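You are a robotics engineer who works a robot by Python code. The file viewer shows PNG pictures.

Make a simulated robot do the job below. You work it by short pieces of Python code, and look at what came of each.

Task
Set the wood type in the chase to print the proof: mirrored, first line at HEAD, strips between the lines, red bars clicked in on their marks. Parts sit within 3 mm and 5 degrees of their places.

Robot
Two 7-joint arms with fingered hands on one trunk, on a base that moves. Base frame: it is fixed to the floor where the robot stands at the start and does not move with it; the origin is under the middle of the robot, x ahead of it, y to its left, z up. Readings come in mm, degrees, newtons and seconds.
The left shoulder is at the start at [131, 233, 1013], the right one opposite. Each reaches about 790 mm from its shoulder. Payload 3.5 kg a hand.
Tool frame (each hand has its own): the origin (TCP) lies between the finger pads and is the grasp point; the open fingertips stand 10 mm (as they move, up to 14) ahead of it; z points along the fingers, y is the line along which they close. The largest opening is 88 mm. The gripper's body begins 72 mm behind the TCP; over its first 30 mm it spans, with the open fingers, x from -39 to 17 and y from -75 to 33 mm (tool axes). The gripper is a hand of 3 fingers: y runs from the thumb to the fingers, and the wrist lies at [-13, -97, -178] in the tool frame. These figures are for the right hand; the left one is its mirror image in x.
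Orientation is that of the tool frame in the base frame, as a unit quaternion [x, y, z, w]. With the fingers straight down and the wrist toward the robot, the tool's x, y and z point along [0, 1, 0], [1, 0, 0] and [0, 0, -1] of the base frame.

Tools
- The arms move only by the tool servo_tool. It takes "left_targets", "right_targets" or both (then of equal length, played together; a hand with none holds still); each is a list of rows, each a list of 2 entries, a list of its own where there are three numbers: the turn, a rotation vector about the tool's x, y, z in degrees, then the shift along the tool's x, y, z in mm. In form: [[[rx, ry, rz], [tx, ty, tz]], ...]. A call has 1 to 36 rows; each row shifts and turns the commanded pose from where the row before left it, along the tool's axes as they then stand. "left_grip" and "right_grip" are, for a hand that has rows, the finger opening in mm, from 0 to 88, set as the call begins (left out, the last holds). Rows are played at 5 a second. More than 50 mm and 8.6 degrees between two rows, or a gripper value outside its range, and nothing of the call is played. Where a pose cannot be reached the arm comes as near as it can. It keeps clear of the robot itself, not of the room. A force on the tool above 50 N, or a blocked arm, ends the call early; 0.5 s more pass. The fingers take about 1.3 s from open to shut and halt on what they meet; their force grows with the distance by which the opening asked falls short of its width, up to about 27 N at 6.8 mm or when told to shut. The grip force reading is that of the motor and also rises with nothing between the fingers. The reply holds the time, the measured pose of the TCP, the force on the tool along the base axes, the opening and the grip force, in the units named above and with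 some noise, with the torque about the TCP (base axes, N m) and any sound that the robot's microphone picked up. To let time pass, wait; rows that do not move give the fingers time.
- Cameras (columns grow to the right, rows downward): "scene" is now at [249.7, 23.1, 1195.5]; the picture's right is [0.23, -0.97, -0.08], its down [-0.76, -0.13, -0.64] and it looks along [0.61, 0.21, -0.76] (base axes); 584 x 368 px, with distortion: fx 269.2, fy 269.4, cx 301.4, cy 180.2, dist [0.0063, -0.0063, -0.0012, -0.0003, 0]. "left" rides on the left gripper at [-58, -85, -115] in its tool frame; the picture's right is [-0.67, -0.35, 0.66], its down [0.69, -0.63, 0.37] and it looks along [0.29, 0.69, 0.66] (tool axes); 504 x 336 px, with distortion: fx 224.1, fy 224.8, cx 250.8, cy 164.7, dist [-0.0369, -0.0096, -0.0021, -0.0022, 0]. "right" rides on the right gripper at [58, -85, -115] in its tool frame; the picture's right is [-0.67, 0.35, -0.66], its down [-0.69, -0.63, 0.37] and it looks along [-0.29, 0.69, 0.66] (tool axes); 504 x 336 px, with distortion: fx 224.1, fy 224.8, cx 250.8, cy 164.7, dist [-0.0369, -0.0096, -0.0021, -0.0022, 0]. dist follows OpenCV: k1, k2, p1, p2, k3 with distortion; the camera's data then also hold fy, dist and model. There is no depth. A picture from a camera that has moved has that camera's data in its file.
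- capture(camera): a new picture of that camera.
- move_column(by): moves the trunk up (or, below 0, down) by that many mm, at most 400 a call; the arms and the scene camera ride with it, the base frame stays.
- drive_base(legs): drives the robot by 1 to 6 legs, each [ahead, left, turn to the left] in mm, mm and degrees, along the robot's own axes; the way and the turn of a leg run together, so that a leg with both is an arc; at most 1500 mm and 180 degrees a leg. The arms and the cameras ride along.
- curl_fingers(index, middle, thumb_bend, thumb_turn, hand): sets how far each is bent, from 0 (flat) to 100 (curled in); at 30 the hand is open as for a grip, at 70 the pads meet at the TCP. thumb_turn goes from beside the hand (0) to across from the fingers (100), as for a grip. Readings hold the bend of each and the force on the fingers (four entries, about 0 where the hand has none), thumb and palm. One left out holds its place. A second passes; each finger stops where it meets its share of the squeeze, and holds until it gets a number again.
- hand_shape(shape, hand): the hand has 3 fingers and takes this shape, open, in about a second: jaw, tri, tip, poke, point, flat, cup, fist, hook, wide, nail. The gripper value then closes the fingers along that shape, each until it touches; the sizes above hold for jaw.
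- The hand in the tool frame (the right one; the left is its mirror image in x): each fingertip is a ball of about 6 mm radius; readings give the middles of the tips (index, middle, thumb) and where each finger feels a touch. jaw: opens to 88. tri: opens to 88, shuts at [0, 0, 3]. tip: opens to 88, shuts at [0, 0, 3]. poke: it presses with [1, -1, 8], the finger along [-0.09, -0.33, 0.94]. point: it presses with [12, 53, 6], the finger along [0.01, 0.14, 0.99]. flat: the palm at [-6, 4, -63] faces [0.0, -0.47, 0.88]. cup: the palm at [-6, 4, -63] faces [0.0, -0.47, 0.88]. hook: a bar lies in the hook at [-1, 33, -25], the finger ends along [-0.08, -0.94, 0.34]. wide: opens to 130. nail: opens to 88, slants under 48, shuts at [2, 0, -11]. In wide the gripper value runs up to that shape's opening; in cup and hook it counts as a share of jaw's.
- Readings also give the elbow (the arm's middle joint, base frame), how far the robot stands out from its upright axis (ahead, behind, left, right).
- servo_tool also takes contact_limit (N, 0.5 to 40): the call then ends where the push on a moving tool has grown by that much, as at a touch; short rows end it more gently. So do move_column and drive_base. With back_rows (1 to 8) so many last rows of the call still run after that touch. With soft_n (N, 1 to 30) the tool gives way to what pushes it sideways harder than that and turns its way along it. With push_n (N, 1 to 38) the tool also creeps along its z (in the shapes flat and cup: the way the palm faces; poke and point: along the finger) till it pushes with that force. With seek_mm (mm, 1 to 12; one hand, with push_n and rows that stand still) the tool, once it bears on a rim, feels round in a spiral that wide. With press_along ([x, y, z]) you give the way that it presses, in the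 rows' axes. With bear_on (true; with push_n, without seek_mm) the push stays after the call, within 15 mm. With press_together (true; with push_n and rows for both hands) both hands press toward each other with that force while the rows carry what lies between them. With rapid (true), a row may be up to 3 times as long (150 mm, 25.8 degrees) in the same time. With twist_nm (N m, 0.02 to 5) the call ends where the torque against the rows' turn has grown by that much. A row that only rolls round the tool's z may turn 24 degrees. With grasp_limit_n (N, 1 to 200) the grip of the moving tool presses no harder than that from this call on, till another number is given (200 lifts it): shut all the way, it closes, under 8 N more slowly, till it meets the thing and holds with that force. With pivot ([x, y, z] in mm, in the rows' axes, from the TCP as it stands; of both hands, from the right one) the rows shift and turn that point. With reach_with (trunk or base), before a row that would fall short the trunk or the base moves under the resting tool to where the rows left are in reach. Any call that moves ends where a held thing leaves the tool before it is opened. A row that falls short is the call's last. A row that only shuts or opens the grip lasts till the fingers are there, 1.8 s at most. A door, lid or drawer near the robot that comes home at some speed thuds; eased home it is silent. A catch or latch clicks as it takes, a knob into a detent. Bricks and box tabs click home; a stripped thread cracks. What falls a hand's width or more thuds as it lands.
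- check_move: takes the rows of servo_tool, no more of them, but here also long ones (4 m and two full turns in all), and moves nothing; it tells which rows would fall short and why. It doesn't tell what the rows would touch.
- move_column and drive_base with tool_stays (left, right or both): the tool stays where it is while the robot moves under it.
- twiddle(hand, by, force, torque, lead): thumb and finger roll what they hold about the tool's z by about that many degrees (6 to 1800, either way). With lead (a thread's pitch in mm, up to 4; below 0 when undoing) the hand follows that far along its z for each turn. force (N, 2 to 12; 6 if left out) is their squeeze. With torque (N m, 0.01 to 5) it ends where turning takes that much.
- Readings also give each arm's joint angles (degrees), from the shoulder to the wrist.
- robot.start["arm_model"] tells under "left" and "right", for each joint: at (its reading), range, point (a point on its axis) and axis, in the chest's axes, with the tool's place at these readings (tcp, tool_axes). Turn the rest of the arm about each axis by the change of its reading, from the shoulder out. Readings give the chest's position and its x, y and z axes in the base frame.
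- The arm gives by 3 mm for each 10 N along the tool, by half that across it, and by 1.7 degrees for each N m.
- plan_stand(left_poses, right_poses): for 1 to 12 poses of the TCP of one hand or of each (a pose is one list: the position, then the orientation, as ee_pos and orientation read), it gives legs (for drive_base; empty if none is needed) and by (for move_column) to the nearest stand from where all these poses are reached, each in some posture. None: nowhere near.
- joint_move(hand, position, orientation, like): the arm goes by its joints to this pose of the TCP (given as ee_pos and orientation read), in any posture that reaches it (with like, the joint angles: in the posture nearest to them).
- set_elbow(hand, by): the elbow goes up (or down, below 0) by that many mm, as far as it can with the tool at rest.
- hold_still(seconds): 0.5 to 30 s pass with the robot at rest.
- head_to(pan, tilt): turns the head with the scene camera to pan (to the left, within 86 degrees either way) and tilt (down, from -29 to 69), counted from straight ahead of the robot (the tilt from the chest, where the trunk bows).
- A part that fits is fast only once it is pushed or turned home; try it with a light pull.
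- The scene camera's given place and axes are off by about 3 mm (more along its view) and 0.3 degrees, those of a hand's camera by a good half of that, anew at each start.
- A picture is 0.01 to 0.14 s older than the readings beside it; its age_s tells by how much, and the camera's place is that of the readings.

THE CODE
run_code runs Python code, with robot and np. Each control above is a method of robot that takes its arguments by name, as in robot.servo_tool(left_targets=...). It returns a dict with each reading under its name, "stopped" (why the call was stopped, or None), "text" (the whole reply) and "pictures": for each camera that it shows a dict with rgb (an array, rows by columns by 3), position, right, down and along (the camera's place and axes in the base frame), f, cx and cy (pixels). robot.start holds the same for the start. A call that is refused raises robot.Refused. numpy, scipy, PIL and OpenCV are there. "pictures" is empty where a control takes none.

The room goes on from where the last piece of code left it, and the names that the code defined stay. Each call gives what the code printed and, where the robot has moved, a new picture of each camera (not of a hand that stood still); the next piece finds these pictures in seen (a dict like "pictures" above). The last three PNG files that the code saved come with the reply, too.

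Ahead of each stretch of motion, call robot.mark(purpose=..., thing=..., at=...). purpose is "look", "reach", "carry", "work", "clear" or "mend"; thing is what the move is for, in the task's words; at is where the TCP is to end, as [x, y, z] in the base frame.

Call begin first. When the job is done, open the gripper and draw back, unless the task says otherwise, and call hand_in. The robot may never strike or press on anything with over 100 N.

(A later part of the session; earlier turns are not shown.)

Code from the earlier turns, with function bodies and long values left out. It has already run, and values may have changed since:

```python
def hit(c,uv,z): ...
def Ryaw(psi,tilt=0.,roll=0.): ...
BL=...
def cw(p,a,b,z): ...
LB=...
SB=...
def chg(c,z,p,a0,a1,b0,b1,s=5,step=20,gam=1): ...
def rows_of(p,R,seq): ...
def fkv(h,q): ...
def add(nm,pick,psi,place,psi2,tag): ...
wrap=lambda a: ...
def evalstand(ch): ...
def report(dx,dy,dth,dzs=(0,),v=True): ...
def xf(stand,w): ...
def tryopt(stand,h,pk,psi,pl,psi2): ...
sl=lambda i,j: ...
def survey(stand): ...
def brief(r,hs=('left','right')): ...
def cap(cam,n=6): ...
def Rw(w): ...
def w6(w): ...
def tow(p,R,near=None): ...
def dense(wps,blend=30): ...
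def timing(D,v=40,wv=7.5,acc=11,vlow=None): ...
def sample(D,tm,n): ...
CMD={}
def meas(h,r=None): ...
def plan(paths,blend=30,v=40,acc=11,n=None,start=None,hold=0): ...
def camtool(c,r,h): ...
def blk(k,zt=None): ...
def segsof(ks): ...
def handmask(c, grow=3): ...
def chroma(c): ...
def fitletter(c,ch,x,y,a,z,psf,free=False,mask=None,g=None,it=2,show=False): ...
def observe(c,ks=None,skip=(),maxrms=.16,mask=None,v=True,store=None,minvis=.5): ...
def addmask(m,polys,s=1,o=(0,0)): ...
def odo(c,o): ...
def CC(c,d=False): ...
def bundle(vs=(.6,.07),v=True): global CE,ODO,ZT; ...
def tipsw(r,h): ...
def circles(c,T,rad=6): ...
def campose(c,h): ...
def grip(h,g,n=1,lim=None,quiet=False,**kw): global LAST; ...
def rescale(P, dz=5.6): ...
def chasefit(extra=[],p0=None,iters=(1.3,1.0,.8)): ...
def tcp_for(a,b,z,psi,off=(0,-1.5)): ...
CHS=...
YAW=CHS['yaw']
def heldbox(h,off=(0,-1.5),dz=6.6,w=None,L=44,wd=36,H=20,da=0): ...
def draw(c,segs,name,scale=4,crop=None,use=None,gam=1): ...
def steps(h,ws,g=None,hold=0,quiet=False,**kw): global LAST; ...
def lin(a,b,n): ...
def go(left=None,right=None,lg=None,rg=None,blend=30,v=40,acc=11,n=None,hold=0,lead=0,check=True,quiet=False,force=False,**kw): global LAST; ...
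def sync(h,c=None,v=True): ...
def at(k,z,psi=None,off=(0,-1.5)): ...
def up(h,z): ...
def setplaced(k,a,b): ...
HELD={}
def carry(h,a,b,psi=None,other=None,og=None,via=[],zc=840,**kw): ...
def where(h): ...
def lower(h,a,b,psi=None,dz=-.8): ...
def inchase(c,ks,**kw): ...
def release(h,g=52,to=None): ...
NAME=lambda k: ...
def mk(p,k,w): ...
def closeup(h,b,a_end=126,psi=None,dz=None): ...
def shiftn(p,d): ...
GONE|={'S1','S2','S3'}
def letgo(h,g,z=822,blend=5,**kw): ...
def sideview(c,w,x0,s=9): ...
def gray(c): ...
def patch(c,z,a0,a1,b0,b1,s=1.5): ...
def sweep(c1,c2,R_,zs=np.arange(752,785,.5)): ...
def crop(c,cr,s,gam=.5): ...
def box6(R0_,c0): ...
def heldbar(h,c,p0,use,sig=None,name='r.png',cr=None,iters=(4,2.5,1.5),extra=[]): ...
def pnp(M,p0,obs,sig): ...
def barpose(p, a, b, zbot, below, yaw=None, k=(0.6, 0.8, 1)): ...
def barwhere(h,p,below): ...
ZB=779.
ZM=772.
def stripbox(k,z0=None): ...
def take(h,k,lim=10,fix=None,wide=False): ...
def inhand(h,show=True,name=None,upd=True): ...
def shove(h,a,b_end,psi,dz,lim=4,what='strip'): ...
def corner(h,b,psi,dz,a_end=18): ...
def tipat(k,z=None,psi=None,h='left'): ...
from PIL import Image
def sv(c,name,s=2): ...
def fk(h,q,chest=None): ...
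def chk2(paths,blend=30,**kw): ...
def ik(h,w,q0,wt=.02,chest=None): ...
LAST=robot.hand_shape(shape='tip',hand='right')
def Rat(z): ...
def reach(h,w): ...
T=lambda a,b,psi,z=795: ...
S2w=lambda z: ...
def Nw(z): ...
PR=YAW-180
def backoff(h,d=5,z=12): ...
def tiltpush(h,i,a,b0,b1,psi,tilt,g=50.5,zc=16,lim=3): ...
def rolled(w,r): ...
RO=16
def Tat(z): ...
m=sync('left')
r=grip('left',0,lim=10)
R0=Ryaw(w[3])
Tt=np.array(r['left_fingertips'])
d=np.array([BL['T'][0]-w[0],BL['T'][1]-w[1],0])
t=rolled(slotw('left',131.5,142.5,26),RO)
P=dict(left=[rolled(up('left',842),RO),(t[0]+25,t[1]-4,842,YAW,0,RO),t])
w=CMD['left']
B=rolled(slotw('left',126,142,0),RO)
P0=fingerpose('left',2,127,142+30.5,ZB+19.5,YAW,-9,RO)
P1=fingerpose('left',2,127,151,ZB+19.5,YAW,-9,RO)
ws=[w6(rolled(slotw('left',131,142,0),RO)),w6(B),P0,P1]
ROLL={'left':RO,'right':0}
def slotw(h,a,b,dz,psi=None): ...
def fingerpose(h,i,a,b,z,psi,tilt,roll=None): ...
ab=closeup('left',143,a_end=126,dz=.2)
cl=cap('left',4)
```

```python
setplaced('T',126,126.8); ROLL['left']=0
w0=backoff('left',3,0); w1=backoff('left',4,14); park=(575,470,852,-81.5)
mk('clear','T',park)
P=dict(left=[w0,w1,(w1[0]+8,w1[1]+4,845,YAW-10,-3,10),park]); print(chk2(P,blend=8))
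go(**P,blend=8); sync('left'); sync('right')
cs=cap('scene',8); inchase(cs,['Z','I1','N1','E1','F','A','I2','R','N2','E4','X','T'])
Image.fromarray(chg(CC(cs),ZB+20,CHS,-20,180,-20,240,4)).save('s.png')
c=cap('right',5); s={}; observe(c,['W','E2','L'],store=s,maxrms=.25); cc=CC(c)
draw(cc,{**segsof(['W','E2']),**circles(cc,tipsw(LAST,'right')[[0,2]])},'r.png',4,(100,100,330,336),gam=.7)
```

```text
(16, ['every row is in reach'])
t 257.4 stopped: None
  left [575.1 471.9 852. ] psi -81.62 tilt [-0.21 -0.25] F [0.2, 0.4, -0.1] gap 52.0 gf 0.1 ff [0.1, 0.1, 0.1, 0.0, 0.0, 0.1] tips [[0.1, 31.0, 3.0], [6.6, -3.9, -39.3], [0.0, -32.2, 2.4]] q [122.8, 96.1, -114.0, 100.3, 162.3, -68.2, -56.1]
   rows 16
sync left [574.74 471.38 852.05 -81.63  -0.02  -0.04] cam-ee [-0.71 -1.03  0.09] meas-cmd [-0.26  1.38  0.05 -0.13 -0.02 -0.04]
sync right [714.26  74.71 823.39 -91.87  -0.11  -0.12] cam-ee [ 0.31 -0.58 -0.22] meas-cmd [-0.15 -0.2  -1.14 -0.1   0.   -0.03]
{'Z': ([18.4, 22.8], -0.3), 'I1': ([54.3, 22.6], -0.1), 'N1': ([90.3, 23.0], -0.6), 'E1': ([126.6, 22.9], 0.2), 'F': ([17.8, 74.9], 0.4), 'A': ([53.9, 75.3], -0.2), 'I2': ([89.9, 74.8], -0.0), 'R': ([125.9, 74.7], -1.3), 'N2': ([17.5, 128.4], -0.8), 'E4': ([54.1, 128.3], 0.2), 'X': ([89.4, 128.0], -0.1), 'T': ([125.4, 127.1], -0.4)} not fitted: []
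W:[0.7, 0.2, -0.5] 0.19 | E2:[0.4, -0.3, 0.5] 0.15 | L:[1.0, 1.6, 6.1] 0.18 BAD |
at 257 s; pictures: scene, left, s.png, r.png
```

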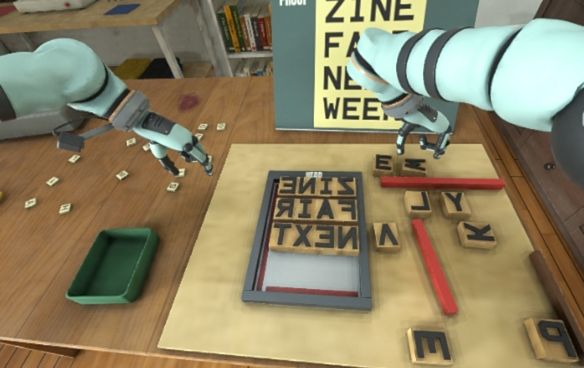

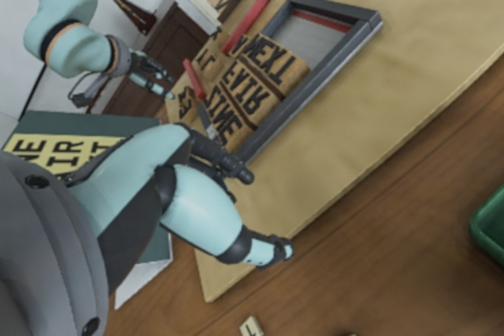

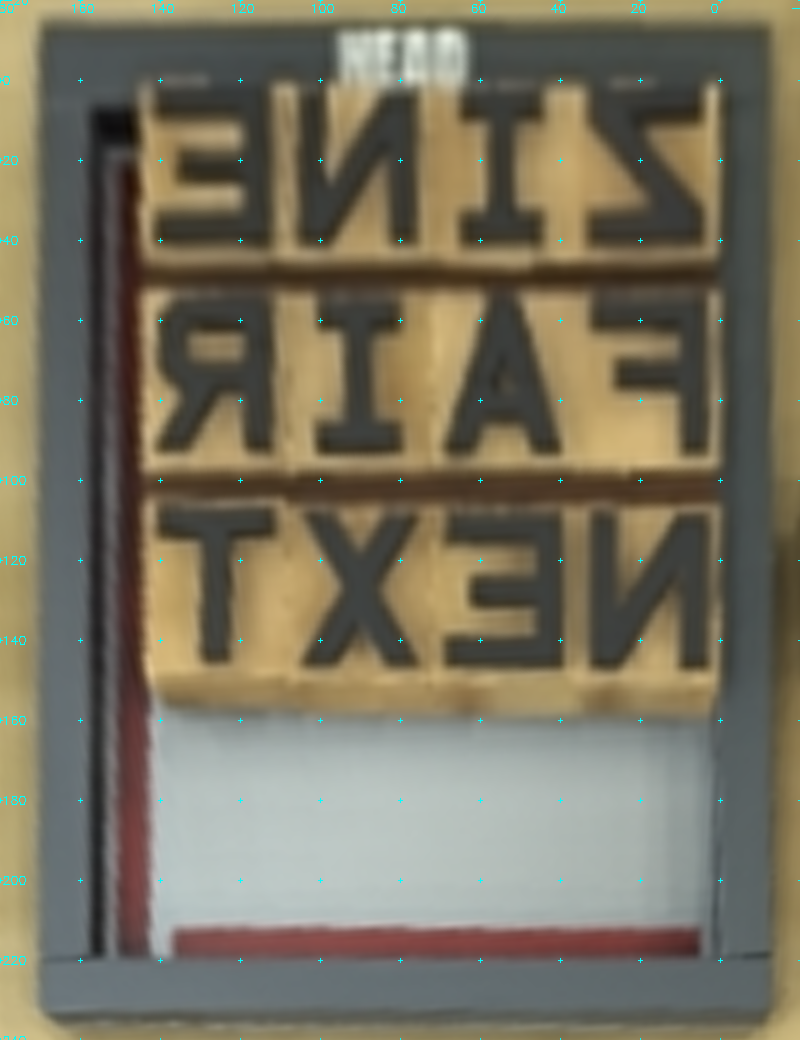

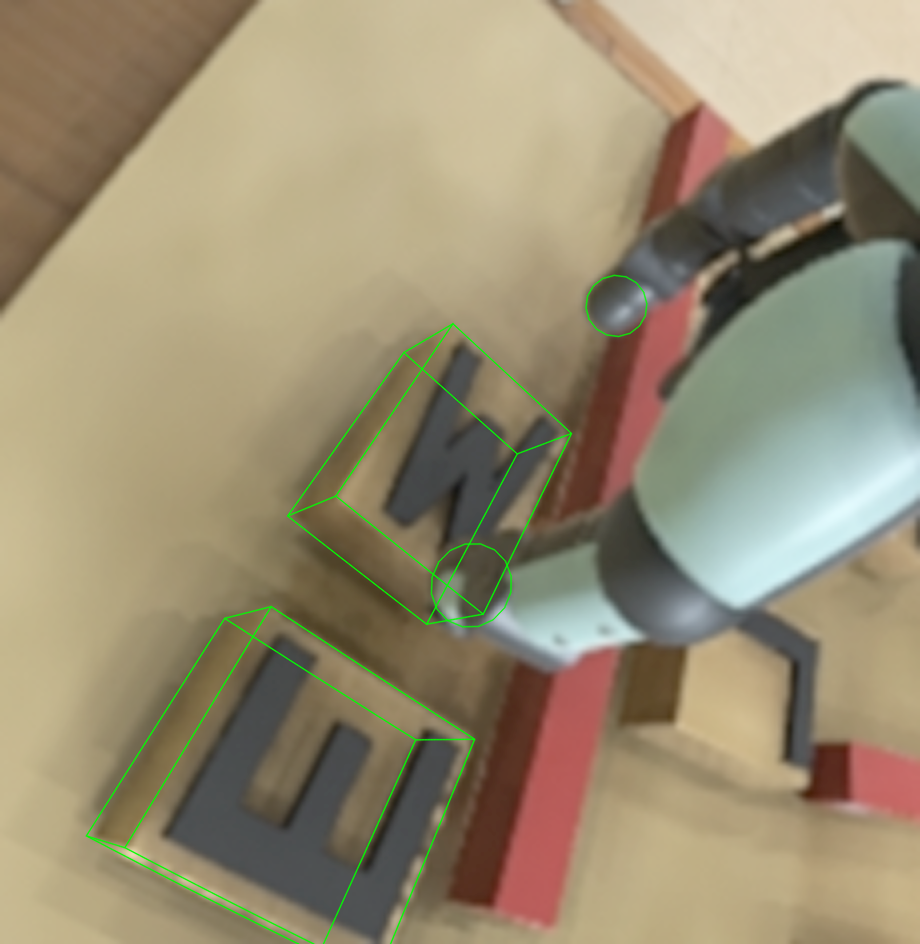

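```python
print({k:round(float(v),1) for k,v in CHS.items()})
BL['W'][0]+=.5; BL['W'][1]+=.3; GH=791.7
mk('reach','W',tipat('W',GH,None,'right'))
go(right=[tipat('W',GH,None,'right')],v=12,acc=5,check=False); m=sync('right')
assert m[2]<793.3
take('right','W')
carry('right',22,186,zc=845)
c=inhand('right'); where('right')
```

```text
{'x': 655.2, 'y': 185.4, 'yaw': 8.5, 'W': 159.9, 'L': 217.1, 'zt': 792.0, 'zb': 779.5, 'ws': 13.6, 'wh': 21.9, 'wf': 14.3, 'zm': 772.0, 'm1a': 147.8, 'm1b': 155.5, 'm2a': 205.7, 'm2b': 214.2}
t 258.8 stopped: None
  right [714.6  75.5 792.3] psi -91.72 tilt [-0.11  0.  ] F [0.7, 0.8, 0.7] gap 50.8 gf 0.0 ff [0.1, 0.0, 0.0, 0.1, 0.1, 0.0] tips [[0.3, 30.3, 2.3], [-7.1, -3.2, -40.6], [0.3, -32.1, 3.1]] q [124.3, 13.1, -124.7, 42.9, -105.4, 116.0, -82.3]
   rows 5
sync right [714.53  75.01 792.62 -91.77  -0.05   0.03] cam-ee [-0.14 -0.98  0.65] meas-cmd [ 0.94  0.87  0.92 -0.1  -0.05  0.03]
t 260.1 stopped: None
  right [714.8  75.5 792.2] psi -91.72 tilt [-0.11  0.  ] F [0.5, 0.7, -0.3] gap 37.5 gf 10.6 ff [9.0, 0.0, 0.0, 0.0, 9.0, 0.0] tips [[-0.2, 25.0, 3.5], [-6.6, -2.4, -44.7], [0.2, -27.1, 2.9]] q [124.3, 13.1, -124.7, 42.9, -105.4, 116.0, -82.4]
  >> left_mean force: [-0.22, 0.06, 0.02]
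  >> right_mean force: [0.07, -0.34, -0.07]
  >> right_touch: [[0.3, 21.9, 2.9], -, [0.3, -22.4, 3.1]]
held {'k': 'W', 'off': (-0.514248397101663, -1.0500000000000007), 'hz': 20.624030805449138, 'wide': False} was at y -0.1
t 264.9 stopped: None
  right [465.5 178.9 823.7] psi 8.19 tilt [-0.25  0.06] F [-0.2, 1.1, -0.2] gap 37.5 gf 9.7 ff [9.9, 0.1, 0.0, 0.0, 9.8, 0.0] tips [[0.8, 24.7, 3.2], [-7.3, -1.6, -48.9], [0.2, -27.1, 2.9]] q [144.6, 31.7, -107.6, 132.2, -136.1, 78.9, -72.1]
  >> right_touch: [[0.4, 21.1, 2.7], -, [0.3, -23.6, 3.7]]
   rows 18
sync right [465.67 179.02 824.51   8.32  -0.2    0.09] cam-ee [0.35 0.23 1.62] meas-cmd [-3.27 -1.44 -2.11 -0.13 -0.2   0.09]
in hand: off [-1.08  0.27] was [-0.51 -1.05] yaw 0.73 ['0:pB n8 +0.15/0.05', '0:pT n8 -0.14/0.09', '0:sB n3 +0.10/0.17', '0:sT n3 -0.10/0.22']
block a,b [ 20.77 188.79] over bed 24.89 yaw -0.13
at 265 s; pictures: scene, right, r.png
```

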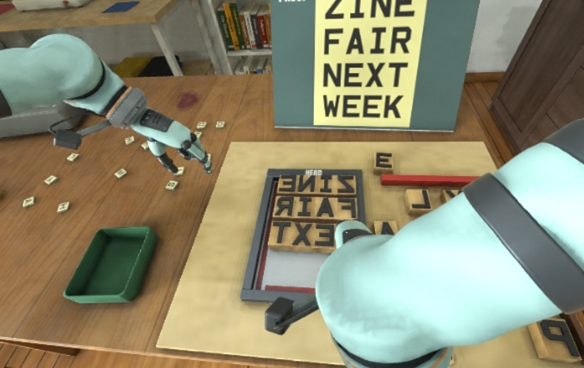

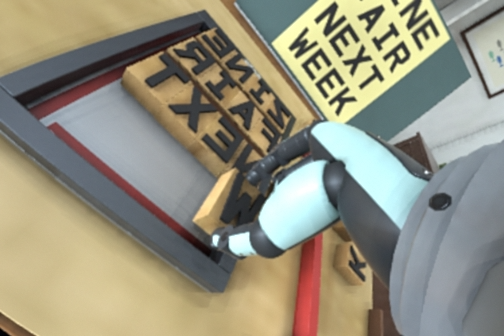

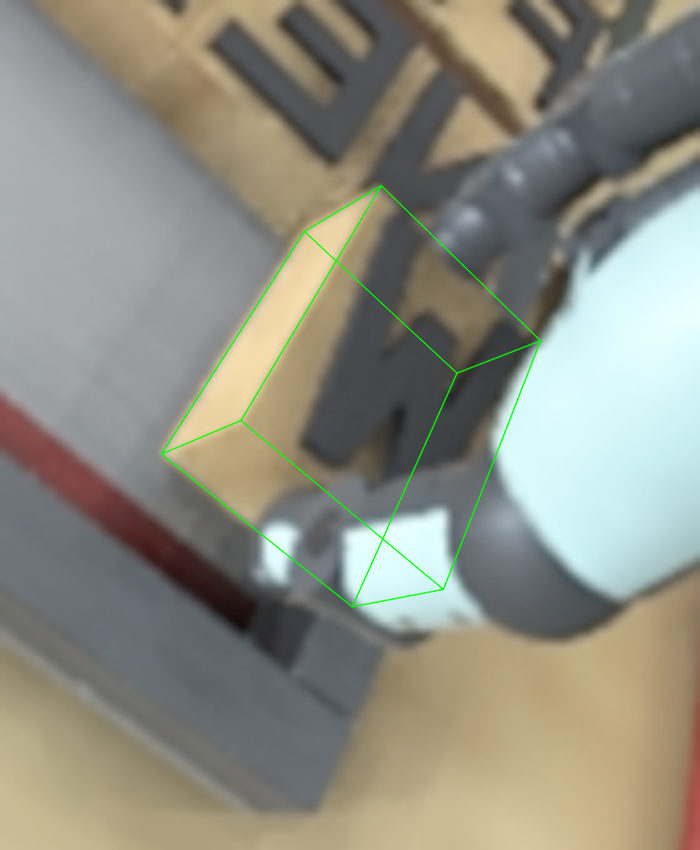

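```python
ab=lower('right',22,186,YAW-.5,dz=4.2)
assert LAST['right_ft_force'][2]<4
ab=closeup('right',186,a_end=18,psi=YAW-.5,dz=4)
c=cap('right',4); sv(c,'r.png',3); print(LAST['right_touch'])
```

```text
t 266.0 stopped: None
  right [469.  181.3 804.5] psi 8.44 tilt [0.32 0.02] F [0.3, -0.2, -0.1] gap 37.5 gf 10.0 ff [9.9, 0.1, 0.0, 0.0, 9.9, 0.0] tips [[0.8, 24.7, 3.2], [-7.3, -1.6, -48.9], [0.2, -27.1, 2.9]] q [142.2, 29.4, -109.2, 130.7, -138.7, 78.6, -70.6]
  >> right_touch: [[0.0, 21.3, 3.7], -, [0.3, -23.4, 2.4]]
   rows 4
sync right [469.02 181.49 805.14   8.38   0.24  -0.03] cam-ee [0.05 0.38 1.27] meas-cmd [ 0.76  0.85  1.31  0.43  0.24 -0.03]
block a,b [ 22.73 185.11] over bed 5.51 yaw -0.07
block a,b [ 22.73 185.11] over bed 5.51 yaw -0.07
t 268.2 stopped: stopped in row 8 (right hand): the force on the tool changed by as much as was asked; the commanded pose now lies on the row's line, as far along as the tool got
  right [469.  176.4 804. ] psi 7.87 tilt [0. 0.] F [0.1, 1.5, 0.4] gap 37.6 gf 9.4 ff [10.0, 0.0, 0.1, 0.1, 10.0, 0.0] tips [[0.8, 24.7, 3.2], [-7.3, -1.6, -48.9], [0.9, -26.5, 3.3]] q [142.1, 29.9, -109.9, 131.8, -140.0, 79.1, -69.4]
  >> right_touch: [[0.5, 21.0, 3.3], -, [1.2, -22.5, 3.0]]
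sync right [469.42 175.89 803.85   7.85  -0.06  -0.  ] cam-ee [ 0.83 -1.03 -0.3 ] meas-cmd [ 0.05  2.67  0.22 -0.1  -0.06 -0.  ]
block a,b [ 17.13 185.56] over bed 4.22 yaw -0.6
[[0.5, 21.0, 3.3], None, [1.2, -22.5, 3.0]]
at 268 s; pictures: scene, right, r.png
```

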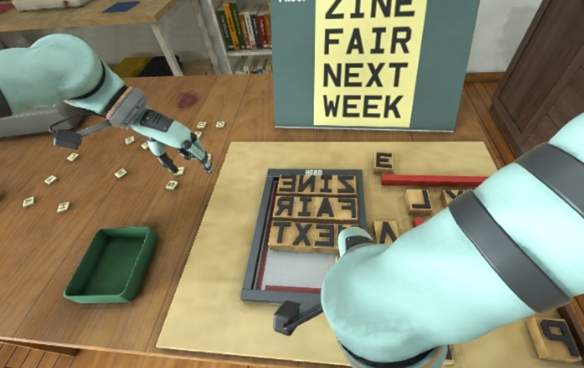

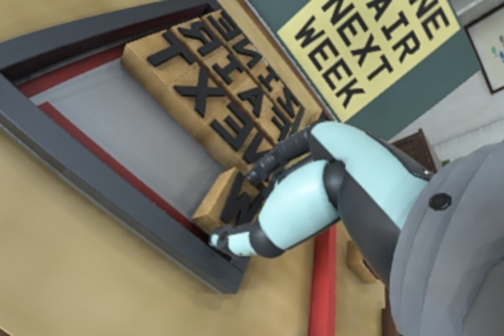

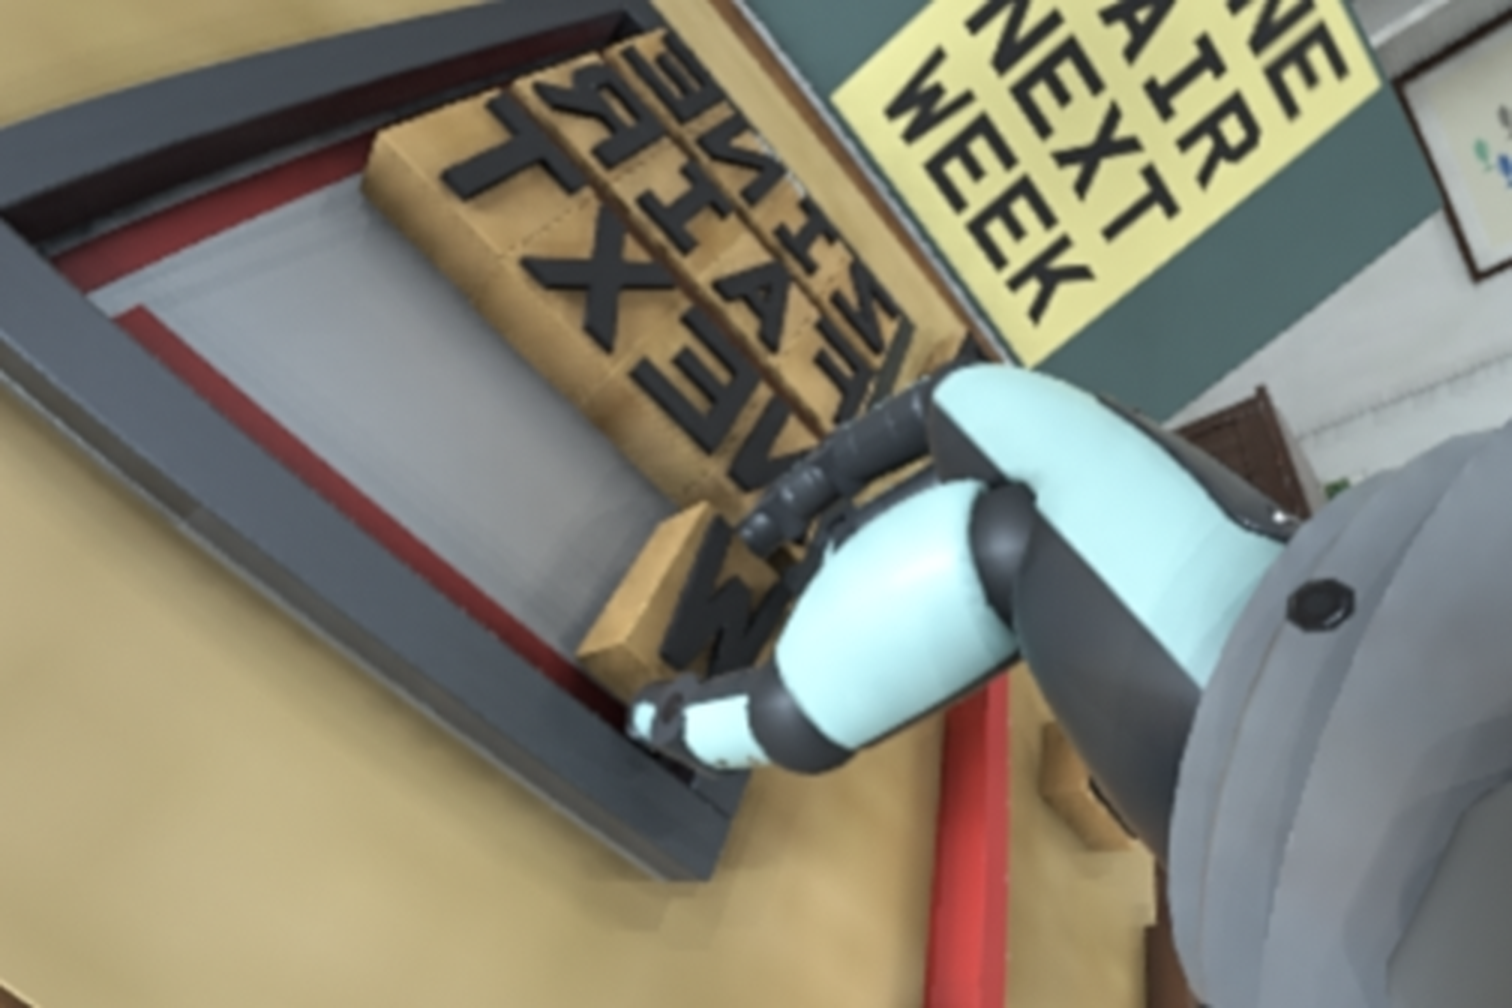

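```python
setplaced('W',18,185.6)
release('right',48)
mk('reach','E3',tipat('E3',GH,-80.3,'right'))
P=dict(right=[up('right',838),tipat('E3',842,-80.3,'right'),tipat('E3',820,-80.3,'right')]); print(chk2(P,blend=18))
go(**P,blend=18); sync('right')
c=cap('right',5); s={}; observe(c,['E3','V'],store=s,maxrms=.25); cc=CC(c)
draw(cc,{**segsof(['E3']),**circles(cc,tipsw(LAST,'right')[[0,2]])},'r.png',4,(20,20,330,300),gam=.7)
cl=cap('left',6); inchase(cl,['W','N2','E4','X','T']); cs=cap('scene',6); inchase(cs,['W','N2','E4','X','T']); inchase(c,['W','N2'])
```

```text
(16, ['every row is in reach'])
t 273.0 stopped: None
  right [401.2  61.2 818.7] psi -80.60 tilt [-0.12  0.1 ] F [-0.4, -0.2, 0.4] gap 47.7 gf 0.1 ff [0.0, 0.2, 0.1, 0.0, 0.1, 0.1] tips [[0.2, 29.2, 3.0], [-6.9, -3.3, -39.8], [-0.6, -30.8, 2.8]] q [136.5, 32.7, -101.6, 131.8, -104.0, 110.8, -19.2]
   rows 16
sync right [401.17  61.22 818.99 -80.56  -0.05   0.2 ] cam-ee [-0.06  0.03  0.58] meas-cmd [ 0.86 -0.85 -1.01 -0.26 -0.05  0.2 ]
E3:[0.5, 1.1, -0.5] 0.26 BAD | 
{'W': ([18.8, 185.8], -1.6), 'E4': ([54.2, 128.9], -0.5), 'X': ([90.5, 128.7], -0.0), 'T': ([126.0, 127.4], -0.3)} not fitted: ['N2']
{'E4': ([54.0, 128.3], 0.4), 'X': ([89.5, 128.3], -0.3), 'T': ([125.5, 126.5], 0.0)} not fitted: ['W', 'N2']
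{} not fitted: ['W', 'N2']
at 273 s; pictures: scene, right, r.png
```

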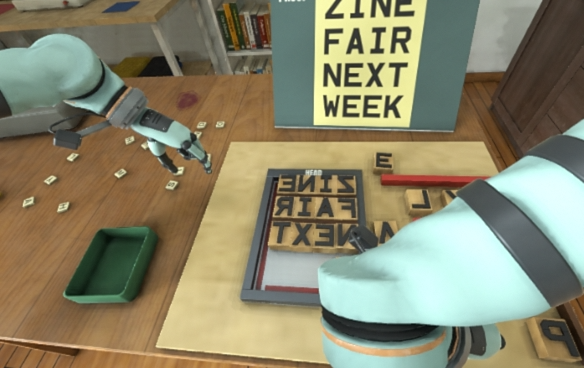

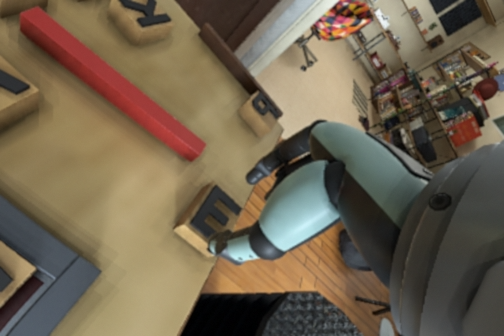

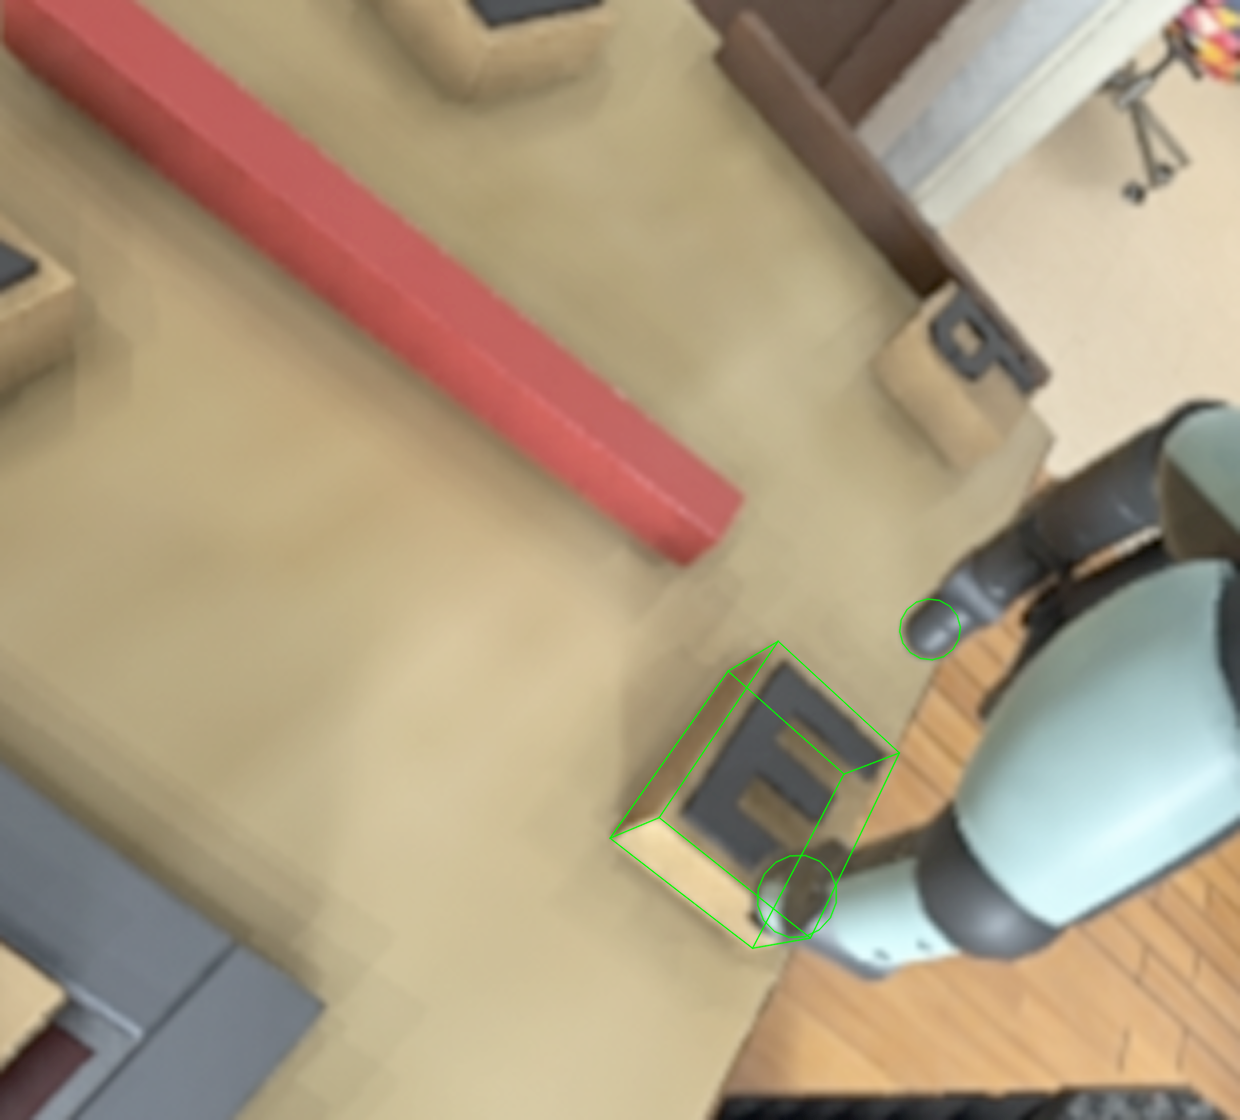

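```python
Rsb=c; BL['E3'][0]+=.5; BL['E3'][1]+=1
go(right=[tipat('E3',GH,-80.6,'right')],rg=55,v=12,acc=5,check=False); m=sync('right')
assert m[2]<793.3
take('right','E3')
carry('right',58,186,PR,zc=845)
c=inhand('right'); where('right'); inchase(c,['W','N2','E4'])
```

```text
t 274.0 stopped: None
  right [400.   63.3 791.9] psi -80.48 tilt [-0.11 -0.01] F [0.4, -0.1, 0.0] gap 54.8 gf 0.0 ff [0.1, 0.0, 0.0, 0.0, 0.0, 0.1] tips [[-0.7, 33.0, 2.8], [-6.9, -3.3, -39.8], [0.2, -34.5, 2.6]] q [133.1, 29.6, -103.8, 130.7, -106.9, 108.8, -16.0]
   rows 4
sync right [400.54  62.76 792.31 -80.47  -0.11   0.14] cam-ee [ 1.09 -1.07  0.83] meas-cmd [-0.26 -0.3   0.61  0.13 -0.11  0.14]
t 275.5 stopped: None
  right [400.1  63.4 792.2] psi -80.48 tilt [-0.11 -0.01] F [-0.4, -0.5, 0.4] gap 37.4 gf 10.0 ff [9.5, 0.1, 0.1, 0.0, 9.4, 0.0] tips [[-0.5, 23.8, 3.0], [-6.2, -2.7, -44.8], [-0.3, -26.8, 3.2]] q [133.1, 29.6, -103.7, 130.7, -106.9, 108.8, -16.0]
  >> left_mean force: [-0.04, 0.1, -0.02]
  >> right_mean force: [0.06, 0.14, -0.14]
  >> right_touch: [[-0.1, 21.2, 3.6], -, [0.0, -22.9, 3.3]]
held {'k': 'E3', 'off': (0.7098898065594976, -1.5), 'hz': 20.313361844274937, 'wide': False} was at y -1.3
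t 279.5 stopped: None
  right [460.5 216.6 826.6] psi -171.56 tilt [-0.16 -0.01] F [-0.3, -0.6, -0.5] gap 37.5 gf 10.2 ff [9.8, 0.0, 0.1, 0.1, 9.9, 0.0] tips [[-0.5, 23.8, 3.0], [-7.2, -2.5, -50.4], [1.0, -26.6, 1.9]] q [119.9, 21.9, -89.1, 81.9, -75.9, 107.8, 35.5]
  >> right_touch: [[-0.4, 20.9, 2.7], -, [0.4, -22.2, 1.6]]
   rows 17
sync right [ 459.84  216.36  826.3  -171.52   -0.16   -0.06] cam-ee [-1.32 -0.49 -0.6 ] meas-cmd [-1.26  0.47 -0.02  0.03 -0.16 -0.06]
in hand: off [ 0.47 -0.16] was [ 0.71 -1.5 ] yaw -1.18 ['0:pB n8 -0.10/0.08', '0:pT n8 +0.14/0.45', '0:sB n3 -0.06/0.11']
block a,b [ 58.77 187.85] over bed 26.98 yaw 0.03
{'W': ([17.7, 186.8], 1.1)} not fitted: ['N2', 'E4']
at 280 s; pictures: scene, right, r.png
```

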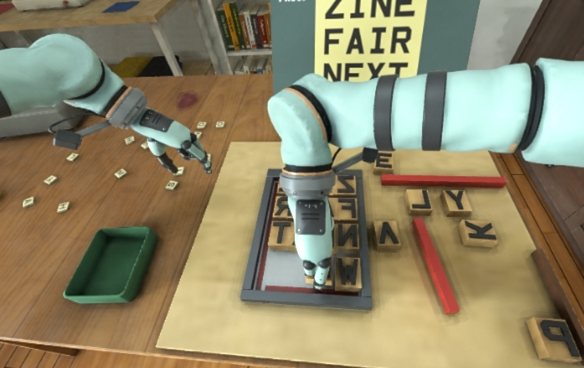

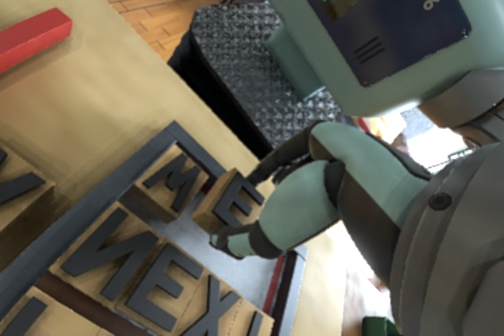

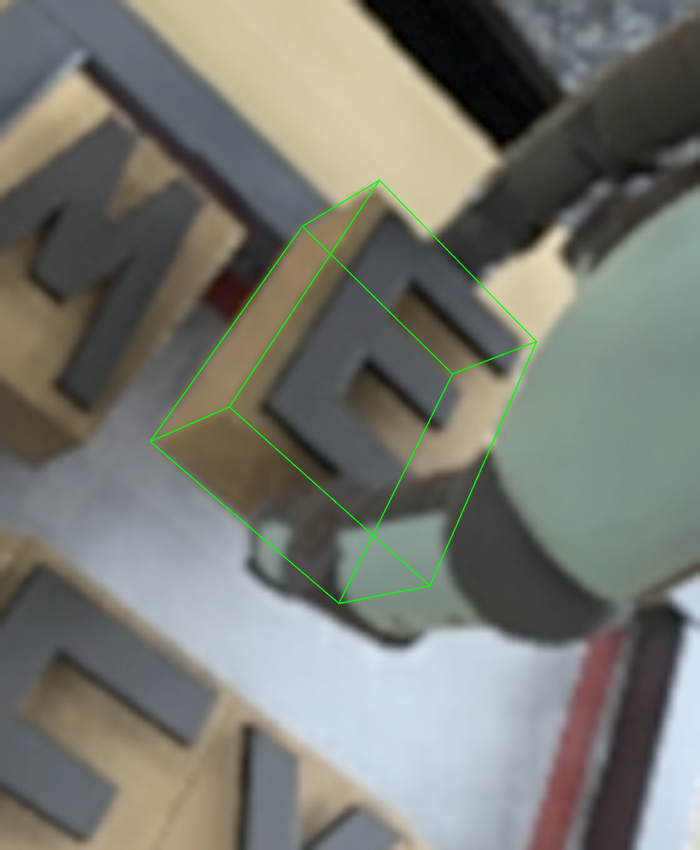

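```python
ab=lower('right',57.5,186.2,PR+1,dz=3.2)
assert abs(LAST['right_ft_force'][2])<3 and abs(ab[1]-186.2)<2 and abs(ab[0]-57.5)<2.2
setplaced('E3',*ab)
release('right',48)
def E2at(z): return at('E2',z,1.3,off=(-3,-1.6))
mk('reach','E2',E2at(GH))
P=dict(right=[up('right',840),E2at(845),E2at(820)]); print(chk2(P,blend=18))
go(**P,blend=18); sync('right')
c=cap('right',5); s={}; observe(c,['E2'],store=s,maxrms=.25); cc=CC(c)
draw(cc,{**segsof(['E2']),**circles(cc,tipsw(LAST,'right')[[0,2]])},'r.png',4,(100,100,340,336),gam=.7)
cs=cap('scene',6); inchase(cs,['W','E3','N2','E4','X','T'])
```

```text
t 280.8 stopped: None
  right [463.1 215.  803.6] psi -170.67 tilt [-0.32 -0.03] F [0.6, -0.2, -1.3] gap 38.1 gf 10.1 ff [9.7, 0.0, 0.1, 0.0, 9.8, 0.0] tips [[-0.5, 23.8, 3.0], [-7.2, -2.5, -50.4], [1.0, -26.6, 1.9]] q [118.0, 20.7, -90.6, 80.9, -77.1, 106.5, 34.2]
  >> right_touch: [[-0.4, 21.0, 3.2], -, [0.6, -23.3, 2.5]]
   rows 4
sync right [ 463.26  215.2   803.63 -170.63   -0.3    -0.01] cam-ee [0.33 0.41 0.06] meas-cmd [ 1.61 -0.12  1.11 -0.08 -0.3  -0.01]
block a,b [ 57.14 184.63] over bed 4.31 yaw 0.92
(27, ['every row is in reach'])
t 288.0 stopped: None
  right [710.  138.2 819.7] psi 1.46 tilt [-0.24  0.08] F [0.1, 0.2, -0.6] gap 48.6 gf 0.0 ff [0.0, 0.0, 0.1, 0.0, 0.1, 0.0] tips [[-0.5, 30.3, 3.0], [-7.0, -3.0, -39.1], [-0.5, -32.5, 2.6]] q [127.0, 37.3, -109.4, 87.6, -124.6, 63.1, -109.5]
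   rows 27
sync right [709.71 138.18 819.42   1.34  -0.24   0.02] cam-ee [-0.58 -0.05 -0.56] meas-cmd [-0.86  0.48 -0.58  0.04 -0.24  0.02]
E2:[-1.1, -0.3, 0.2] 0.35 BAD | 
{'W': ([17.8, 185.4], 0.2), 'E3': ([57.4, 184.9], 0.2), 'N2': ([17.7, 126.5], -0.5), 'E4': ([53.9, 127.3], 0.3), 'X': ([89.5, 128.0], -0.3), 'T': ([125.5, 127.0], -0.1)} not fitted: []
at 288 s; pictures: scene, right, r.png
```

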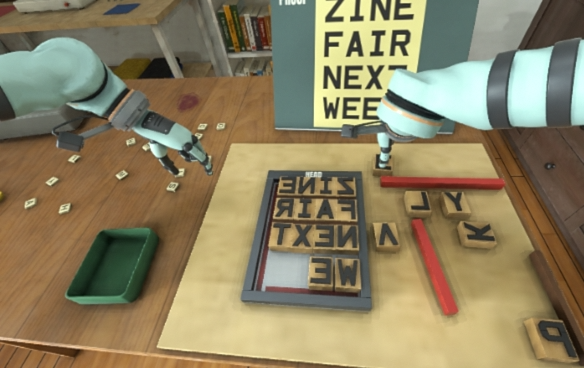

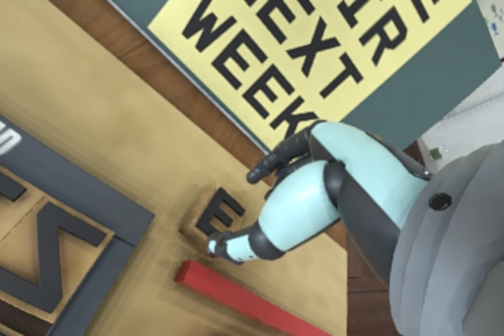

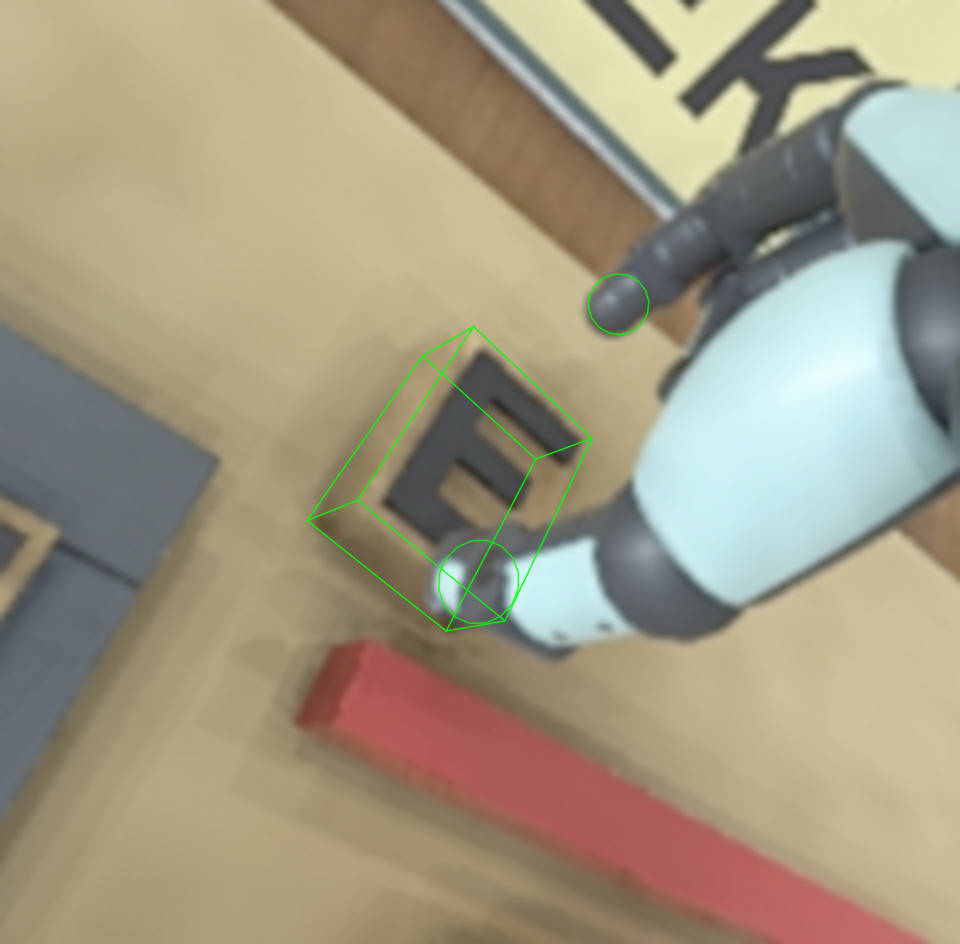

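```python
Rlb=c
for z in(789,791,793): print(z,hit(cc,np.array([[193,260],[184.5,278.5],[300,320]],float),z).round(1).tolist())
print(BL['E2'],np.round(E2at(GH),1),tipsw(LAST,'right').round(1))
print(LB,SB)
draw(cc,{},'r.png',10,(160,245,230,300),gam=.7); draw(CC(Rsb),{},'l.png',10,(165,120,225,175),gam=.7);  draw(CC(Rsb),{},'s.png',10,(10,0,80,55),gam=.7)
```

```text
789 [[671.1, 135.2, 789.0], [658.9, 133.7, 789.0], [686.2, 20.3, 789.0]]
791 [[670.4, 136.0, 791.0], [658.4, 134.5, 791.0], [685.2, 22.7, 791.0]]
793 [[669.7, 136.8, 793.0], [657.8, 135.3, 793.0], [684.3, 25.0, 793.0]]
[np.float64(709.0337421886452), np.float64(134.664512339217), np.float64(181.02509386422358)] [710.6 137.7 791.7   1.3] [[740.3 138.5 816.8]
 [707.  131.1 858.8]
 [677.5 136.9 817. ]]
{'x': np.float64(687.4529570382048), 'y': np.float64(28.97939606527602), 'yaw': np.float64(97.75457106721511), 'L': np.float64(221.04181027086787), 'w': np.float64(14.88127074108023), 'zt': np.float64(785.0181559103729), 'zb': np.float64(769.7052620730901)} {'x': np.float64(520.5870866657517), 'y': np.float64(54.69236131634383), 'yaw': np.float64(16.8808041874297), 'L': np.float64(147.26370311937387), 'w': np.float64(14.454590128136717), 'zt': np.float64(786.4812383059756), 'zb': np.float64(772.5893917076546)}
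at 288 s; pictures: r.png, l.png, s.png
```

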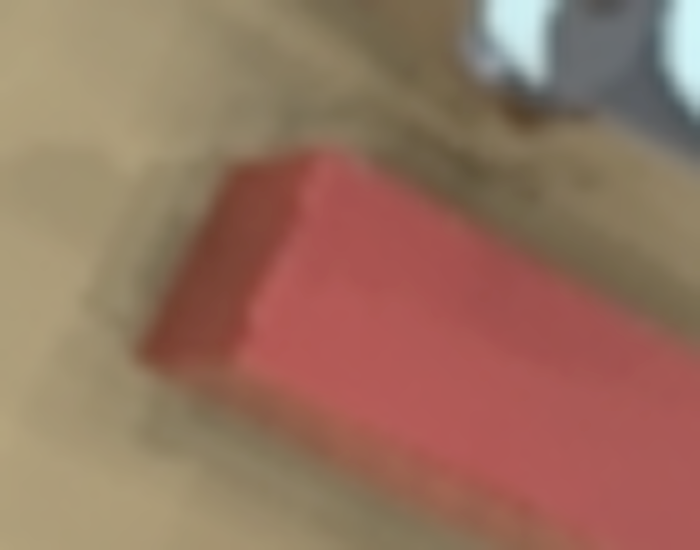

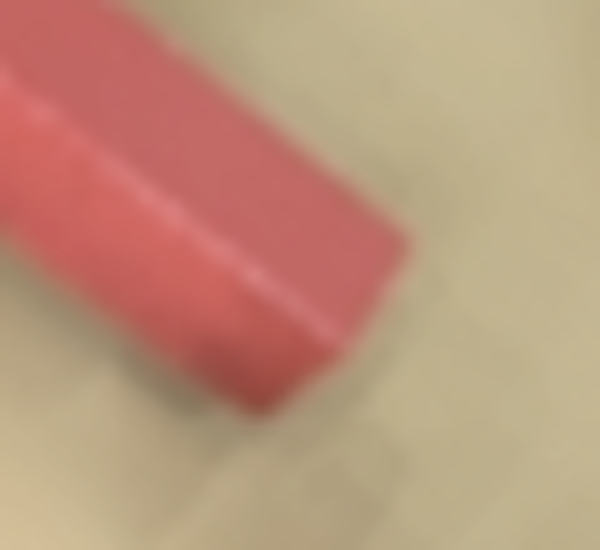

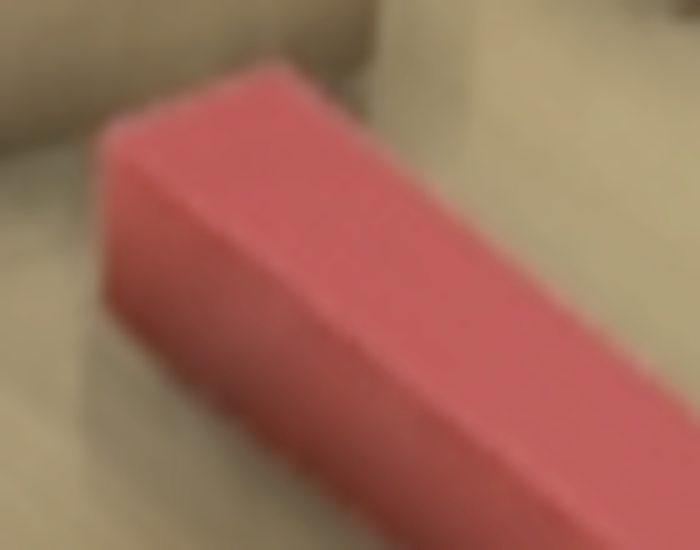

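```python
BL['E2'][0]-=.7; BL['E2'][1]-=.2
t=at('E2',GH,1.3,off=(-3.5,-1.5))
r=go(right=[t],v=10,acc=4,check=False,contact_limit=3); m=sync('right')
assert not r['stopped'] and m[2]<793.3
take('right','E2')
carry('right',97,186,PR,zc=845)
c=inhand('right'); where('right'); inchase(c,['W','E3','N2','E4'])
```

```text
t 289.8 stopped: None
  right [710.6 138.5 792. ] psi 1.13 tilt [-0.41  0.08] F [-0.7, 0.0, 0.1] gap 48.6 gf 0.1 ff [0.1, 0.0, 0.1, 0.0, 0.0, 0.0] tips [[-0.5, 30.3, 3.0], [-7.0, -3.0, -39.1], [-0.5, -32.5, 2.6]] q [124.1, 35.7, -110.3, 86.7, -127.6, 61.6, -106.4]
   rows 5
sync right [710.75 138.55 792.13   1.27  -0.17   0.09] cam-ee [0.31 0.1  0.27] meas-cmd [ 1.    0.55  0.43 -0.03 -0.17  0.09]
t 290.7 stopped: None
  right [710.5 138.6 792. ] psi 1.30 tilt [-0.24  0.08] F [0.1, 0.3, -0.1] gap 39.3 gf 10.0 ff [7.0, 0.0, 0.0, 0.0, 7.1, 0.1] tips [[0.7, 25.4, 2.5], [-6.6, -2.7, -42.1], [-0.5, -27.1, 1.9]] q [124.1, 35.7, -110.3, 86.7, -127.6, 61.6, -106.4]
  >> left_mean force: [-0.17, 0.06, -0.28]
  >> right_mean force: [-0.1, -0.1, 0.17]
  >> right_touch: [[-0.2, 22.2, 2.7], -, [-0.4, -20.8, 2.0]]
held {'k': 'E2', 'off': (-4.028377076902359, -0.8500000000000014), 'hz': 20.132644337185297, 'wide': False} was at y -2.5
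t 296.8 stopped: None
  right [457.  247.7 825.7] psi -171.40 tilt [-0.06 -0.25] F [0.1, -0.3, -0.1] gap 37.7 gf 9.8 ff [9.7, 0.1, 0.1, 0.1, 9.8, 0.0] tips [[0.7, 25.4, 2.5], [-7.3, -1.6, -49.6], [0.3, -26.7, 3.4]] q [104.8, 11.9, -66.2, 74.6, -109.2, 130.8, 33.4]
  >> right_touch: [[0.0, 21.0, 3.3], -, [1.0, -22.8, 2.4]]
   rows 27
sync right [ 457.33  248.69  826.04 -171.36    0.02   -0.2 ] cam-ee [0.65 1.99 0.68] meas-cmd [ 0.62 -1.18 -0.09  0.19  0.02 -0.2 ]
in hand: off [-3.78  0.64] was [-4.03 -0.85] yaw -0.54 ['0:pB n8 +0.30/0.12', '0:pT n8 -0.30/0.13', '0:sB n3 -0.15/0.11', '0:sT n1 +0.35/0.00']
block a,b [ 95.62 186.32] over bed 26.91 yaw 0.19
{'W': ([18.7, 185.1], 0.4), 'N2': ([18.9, 126.6], -0.2)} not fitted: ['E3', 'E4']
at 297 s; pictures: scene, right, r.png
```

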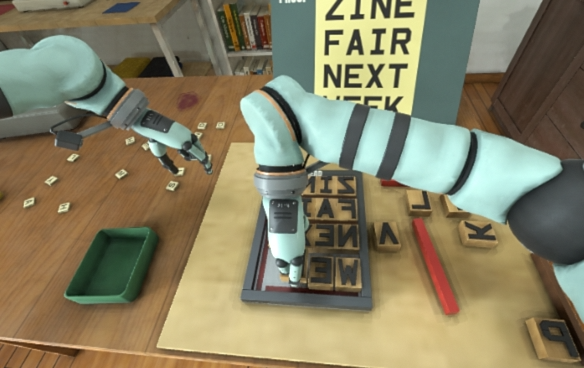

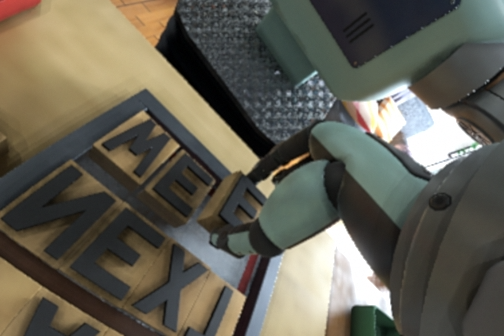

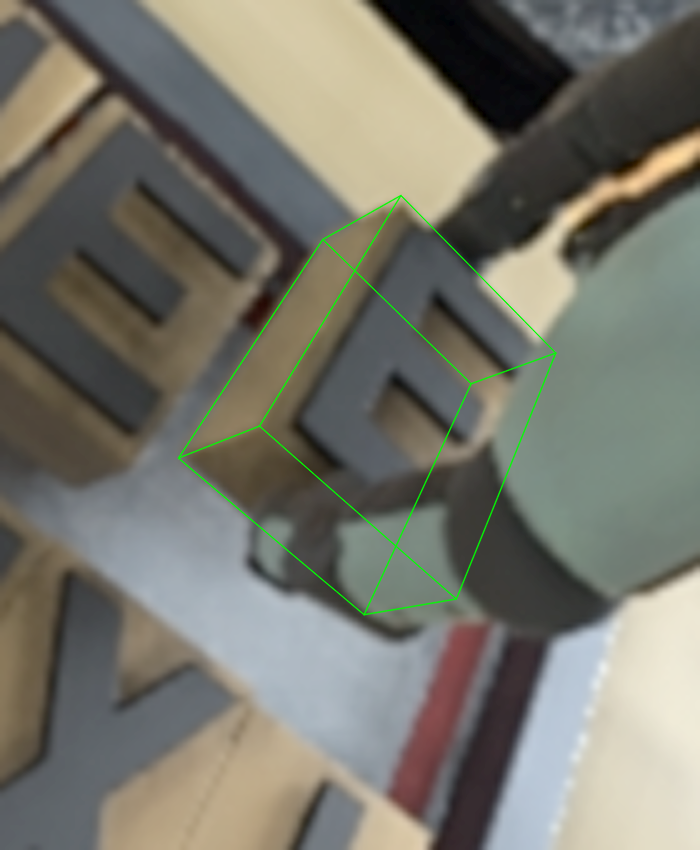

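```python
ab=lower('right',97.2,185.8,PR+.4,dz=3)
assert abs(LAST['right_ft_force'][2])<3 and abs(ab[1]-185.6)<2.2 and abs(ab[0]-97.2)<2.6
setplaced('E2',*ab)
release('right',48)
mk('reach','K',tipat('K',GH,None,'right'))
P=dict(right=[up('right',840),tipat('K',845,None,'right'),tipat('K',820,None,'right')]); print(chk2(P,blend=18))
go(**P,blend=18); sync('right')
c=cap('right',5); s={}; observe(c,['K','Y','L'],store=s,maxrms=.25); cc=CC(c)
draw(cc,{**segsof(['K']),**circles(cc,tipsw(LAST,'right')[[0,2]])},'r.png',4,(100,100,340,336),gam=.7)
cs=cap('scene',6); inchase(cs,['W','E3','E2','N2','E4','X','T'])
```

```text
t 298.0 stopped: None
  right [456.2 251.5 802. ] psi -171.40 tilt [-0.19  0.31] F [-0.2, 0.3, 0.2] gap 37.8 gf 10.0 ff [9.9, 0.1, 0.0, 0.1, 9.9, 0.0] tips [[0.7, 25.4, 2.5], [-7.3, -1.6, -49.6], [1.1, -26.5, 2.6]] q [103.1, 10.6, -68.0, 73.3, -110.0, 128.9, 33.2]
  >> right_touch: [[-0.4, 21.2, 3.1], -, [1.0, -22.1, 3.6]]
   rows 4
sync right [ 456.85  251.4   802.43 -171.38   -0.11    0.39] cam-ee [ 1.3  -0.2   0.87] meas-cmd [-0.77  1.06  0.3  -0.23 -0.11  0.39]
block a,b [ 98.36 186.39] over bed 3.3 yaw 0.17
(16, ['every row is in reach'])
t 302.6 stopped: None
  right [577.8 -18.5 820.2] psi -84.50 tilt [ 0.14 -0.45] F [-0.1, 0.2, 1.2] gap 48.7 gf 0.1 ff [0.0, 0.0, 0.0, 0.1, 0.0, 0.0] tips [[0.0, 30.2, 3.1], [-6.6, -2.9, -39.5], [-0.1, -31.0, 3.3]] q [127.4, 50.2, -107.2, 108.1, -126.4, 121.5, -59.7]
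   rows 16
sync right [578.36 -19.1  819.53 -84.44   0.28  -0.37] cam-ee [ 1.12 -1.2  -1.35] meas-cmd [-0.06 -0.72 -0.47  0.01  0.28 -0.37]
K:[0.5, -0.3, 0.5] 0.17 | Y:[0.2, -0.4, -0.1] 0.06 | 
{'W': ([17.8, 185.4], -0.0), 'E3': ([57.6, 184.9], 0.8), 'E2': ([96.5, 185.6], 0.8), 'N2': ([17.6, 126.8], -0.4), 'E4': ([53.8, 127.5], -0.1), 'X': ([89.4, 126.5], -0.0), 'T': ([125.6, 126.1], 0.7)} not fitted: []
at 303 s; pictures: scene, right, r.png
```

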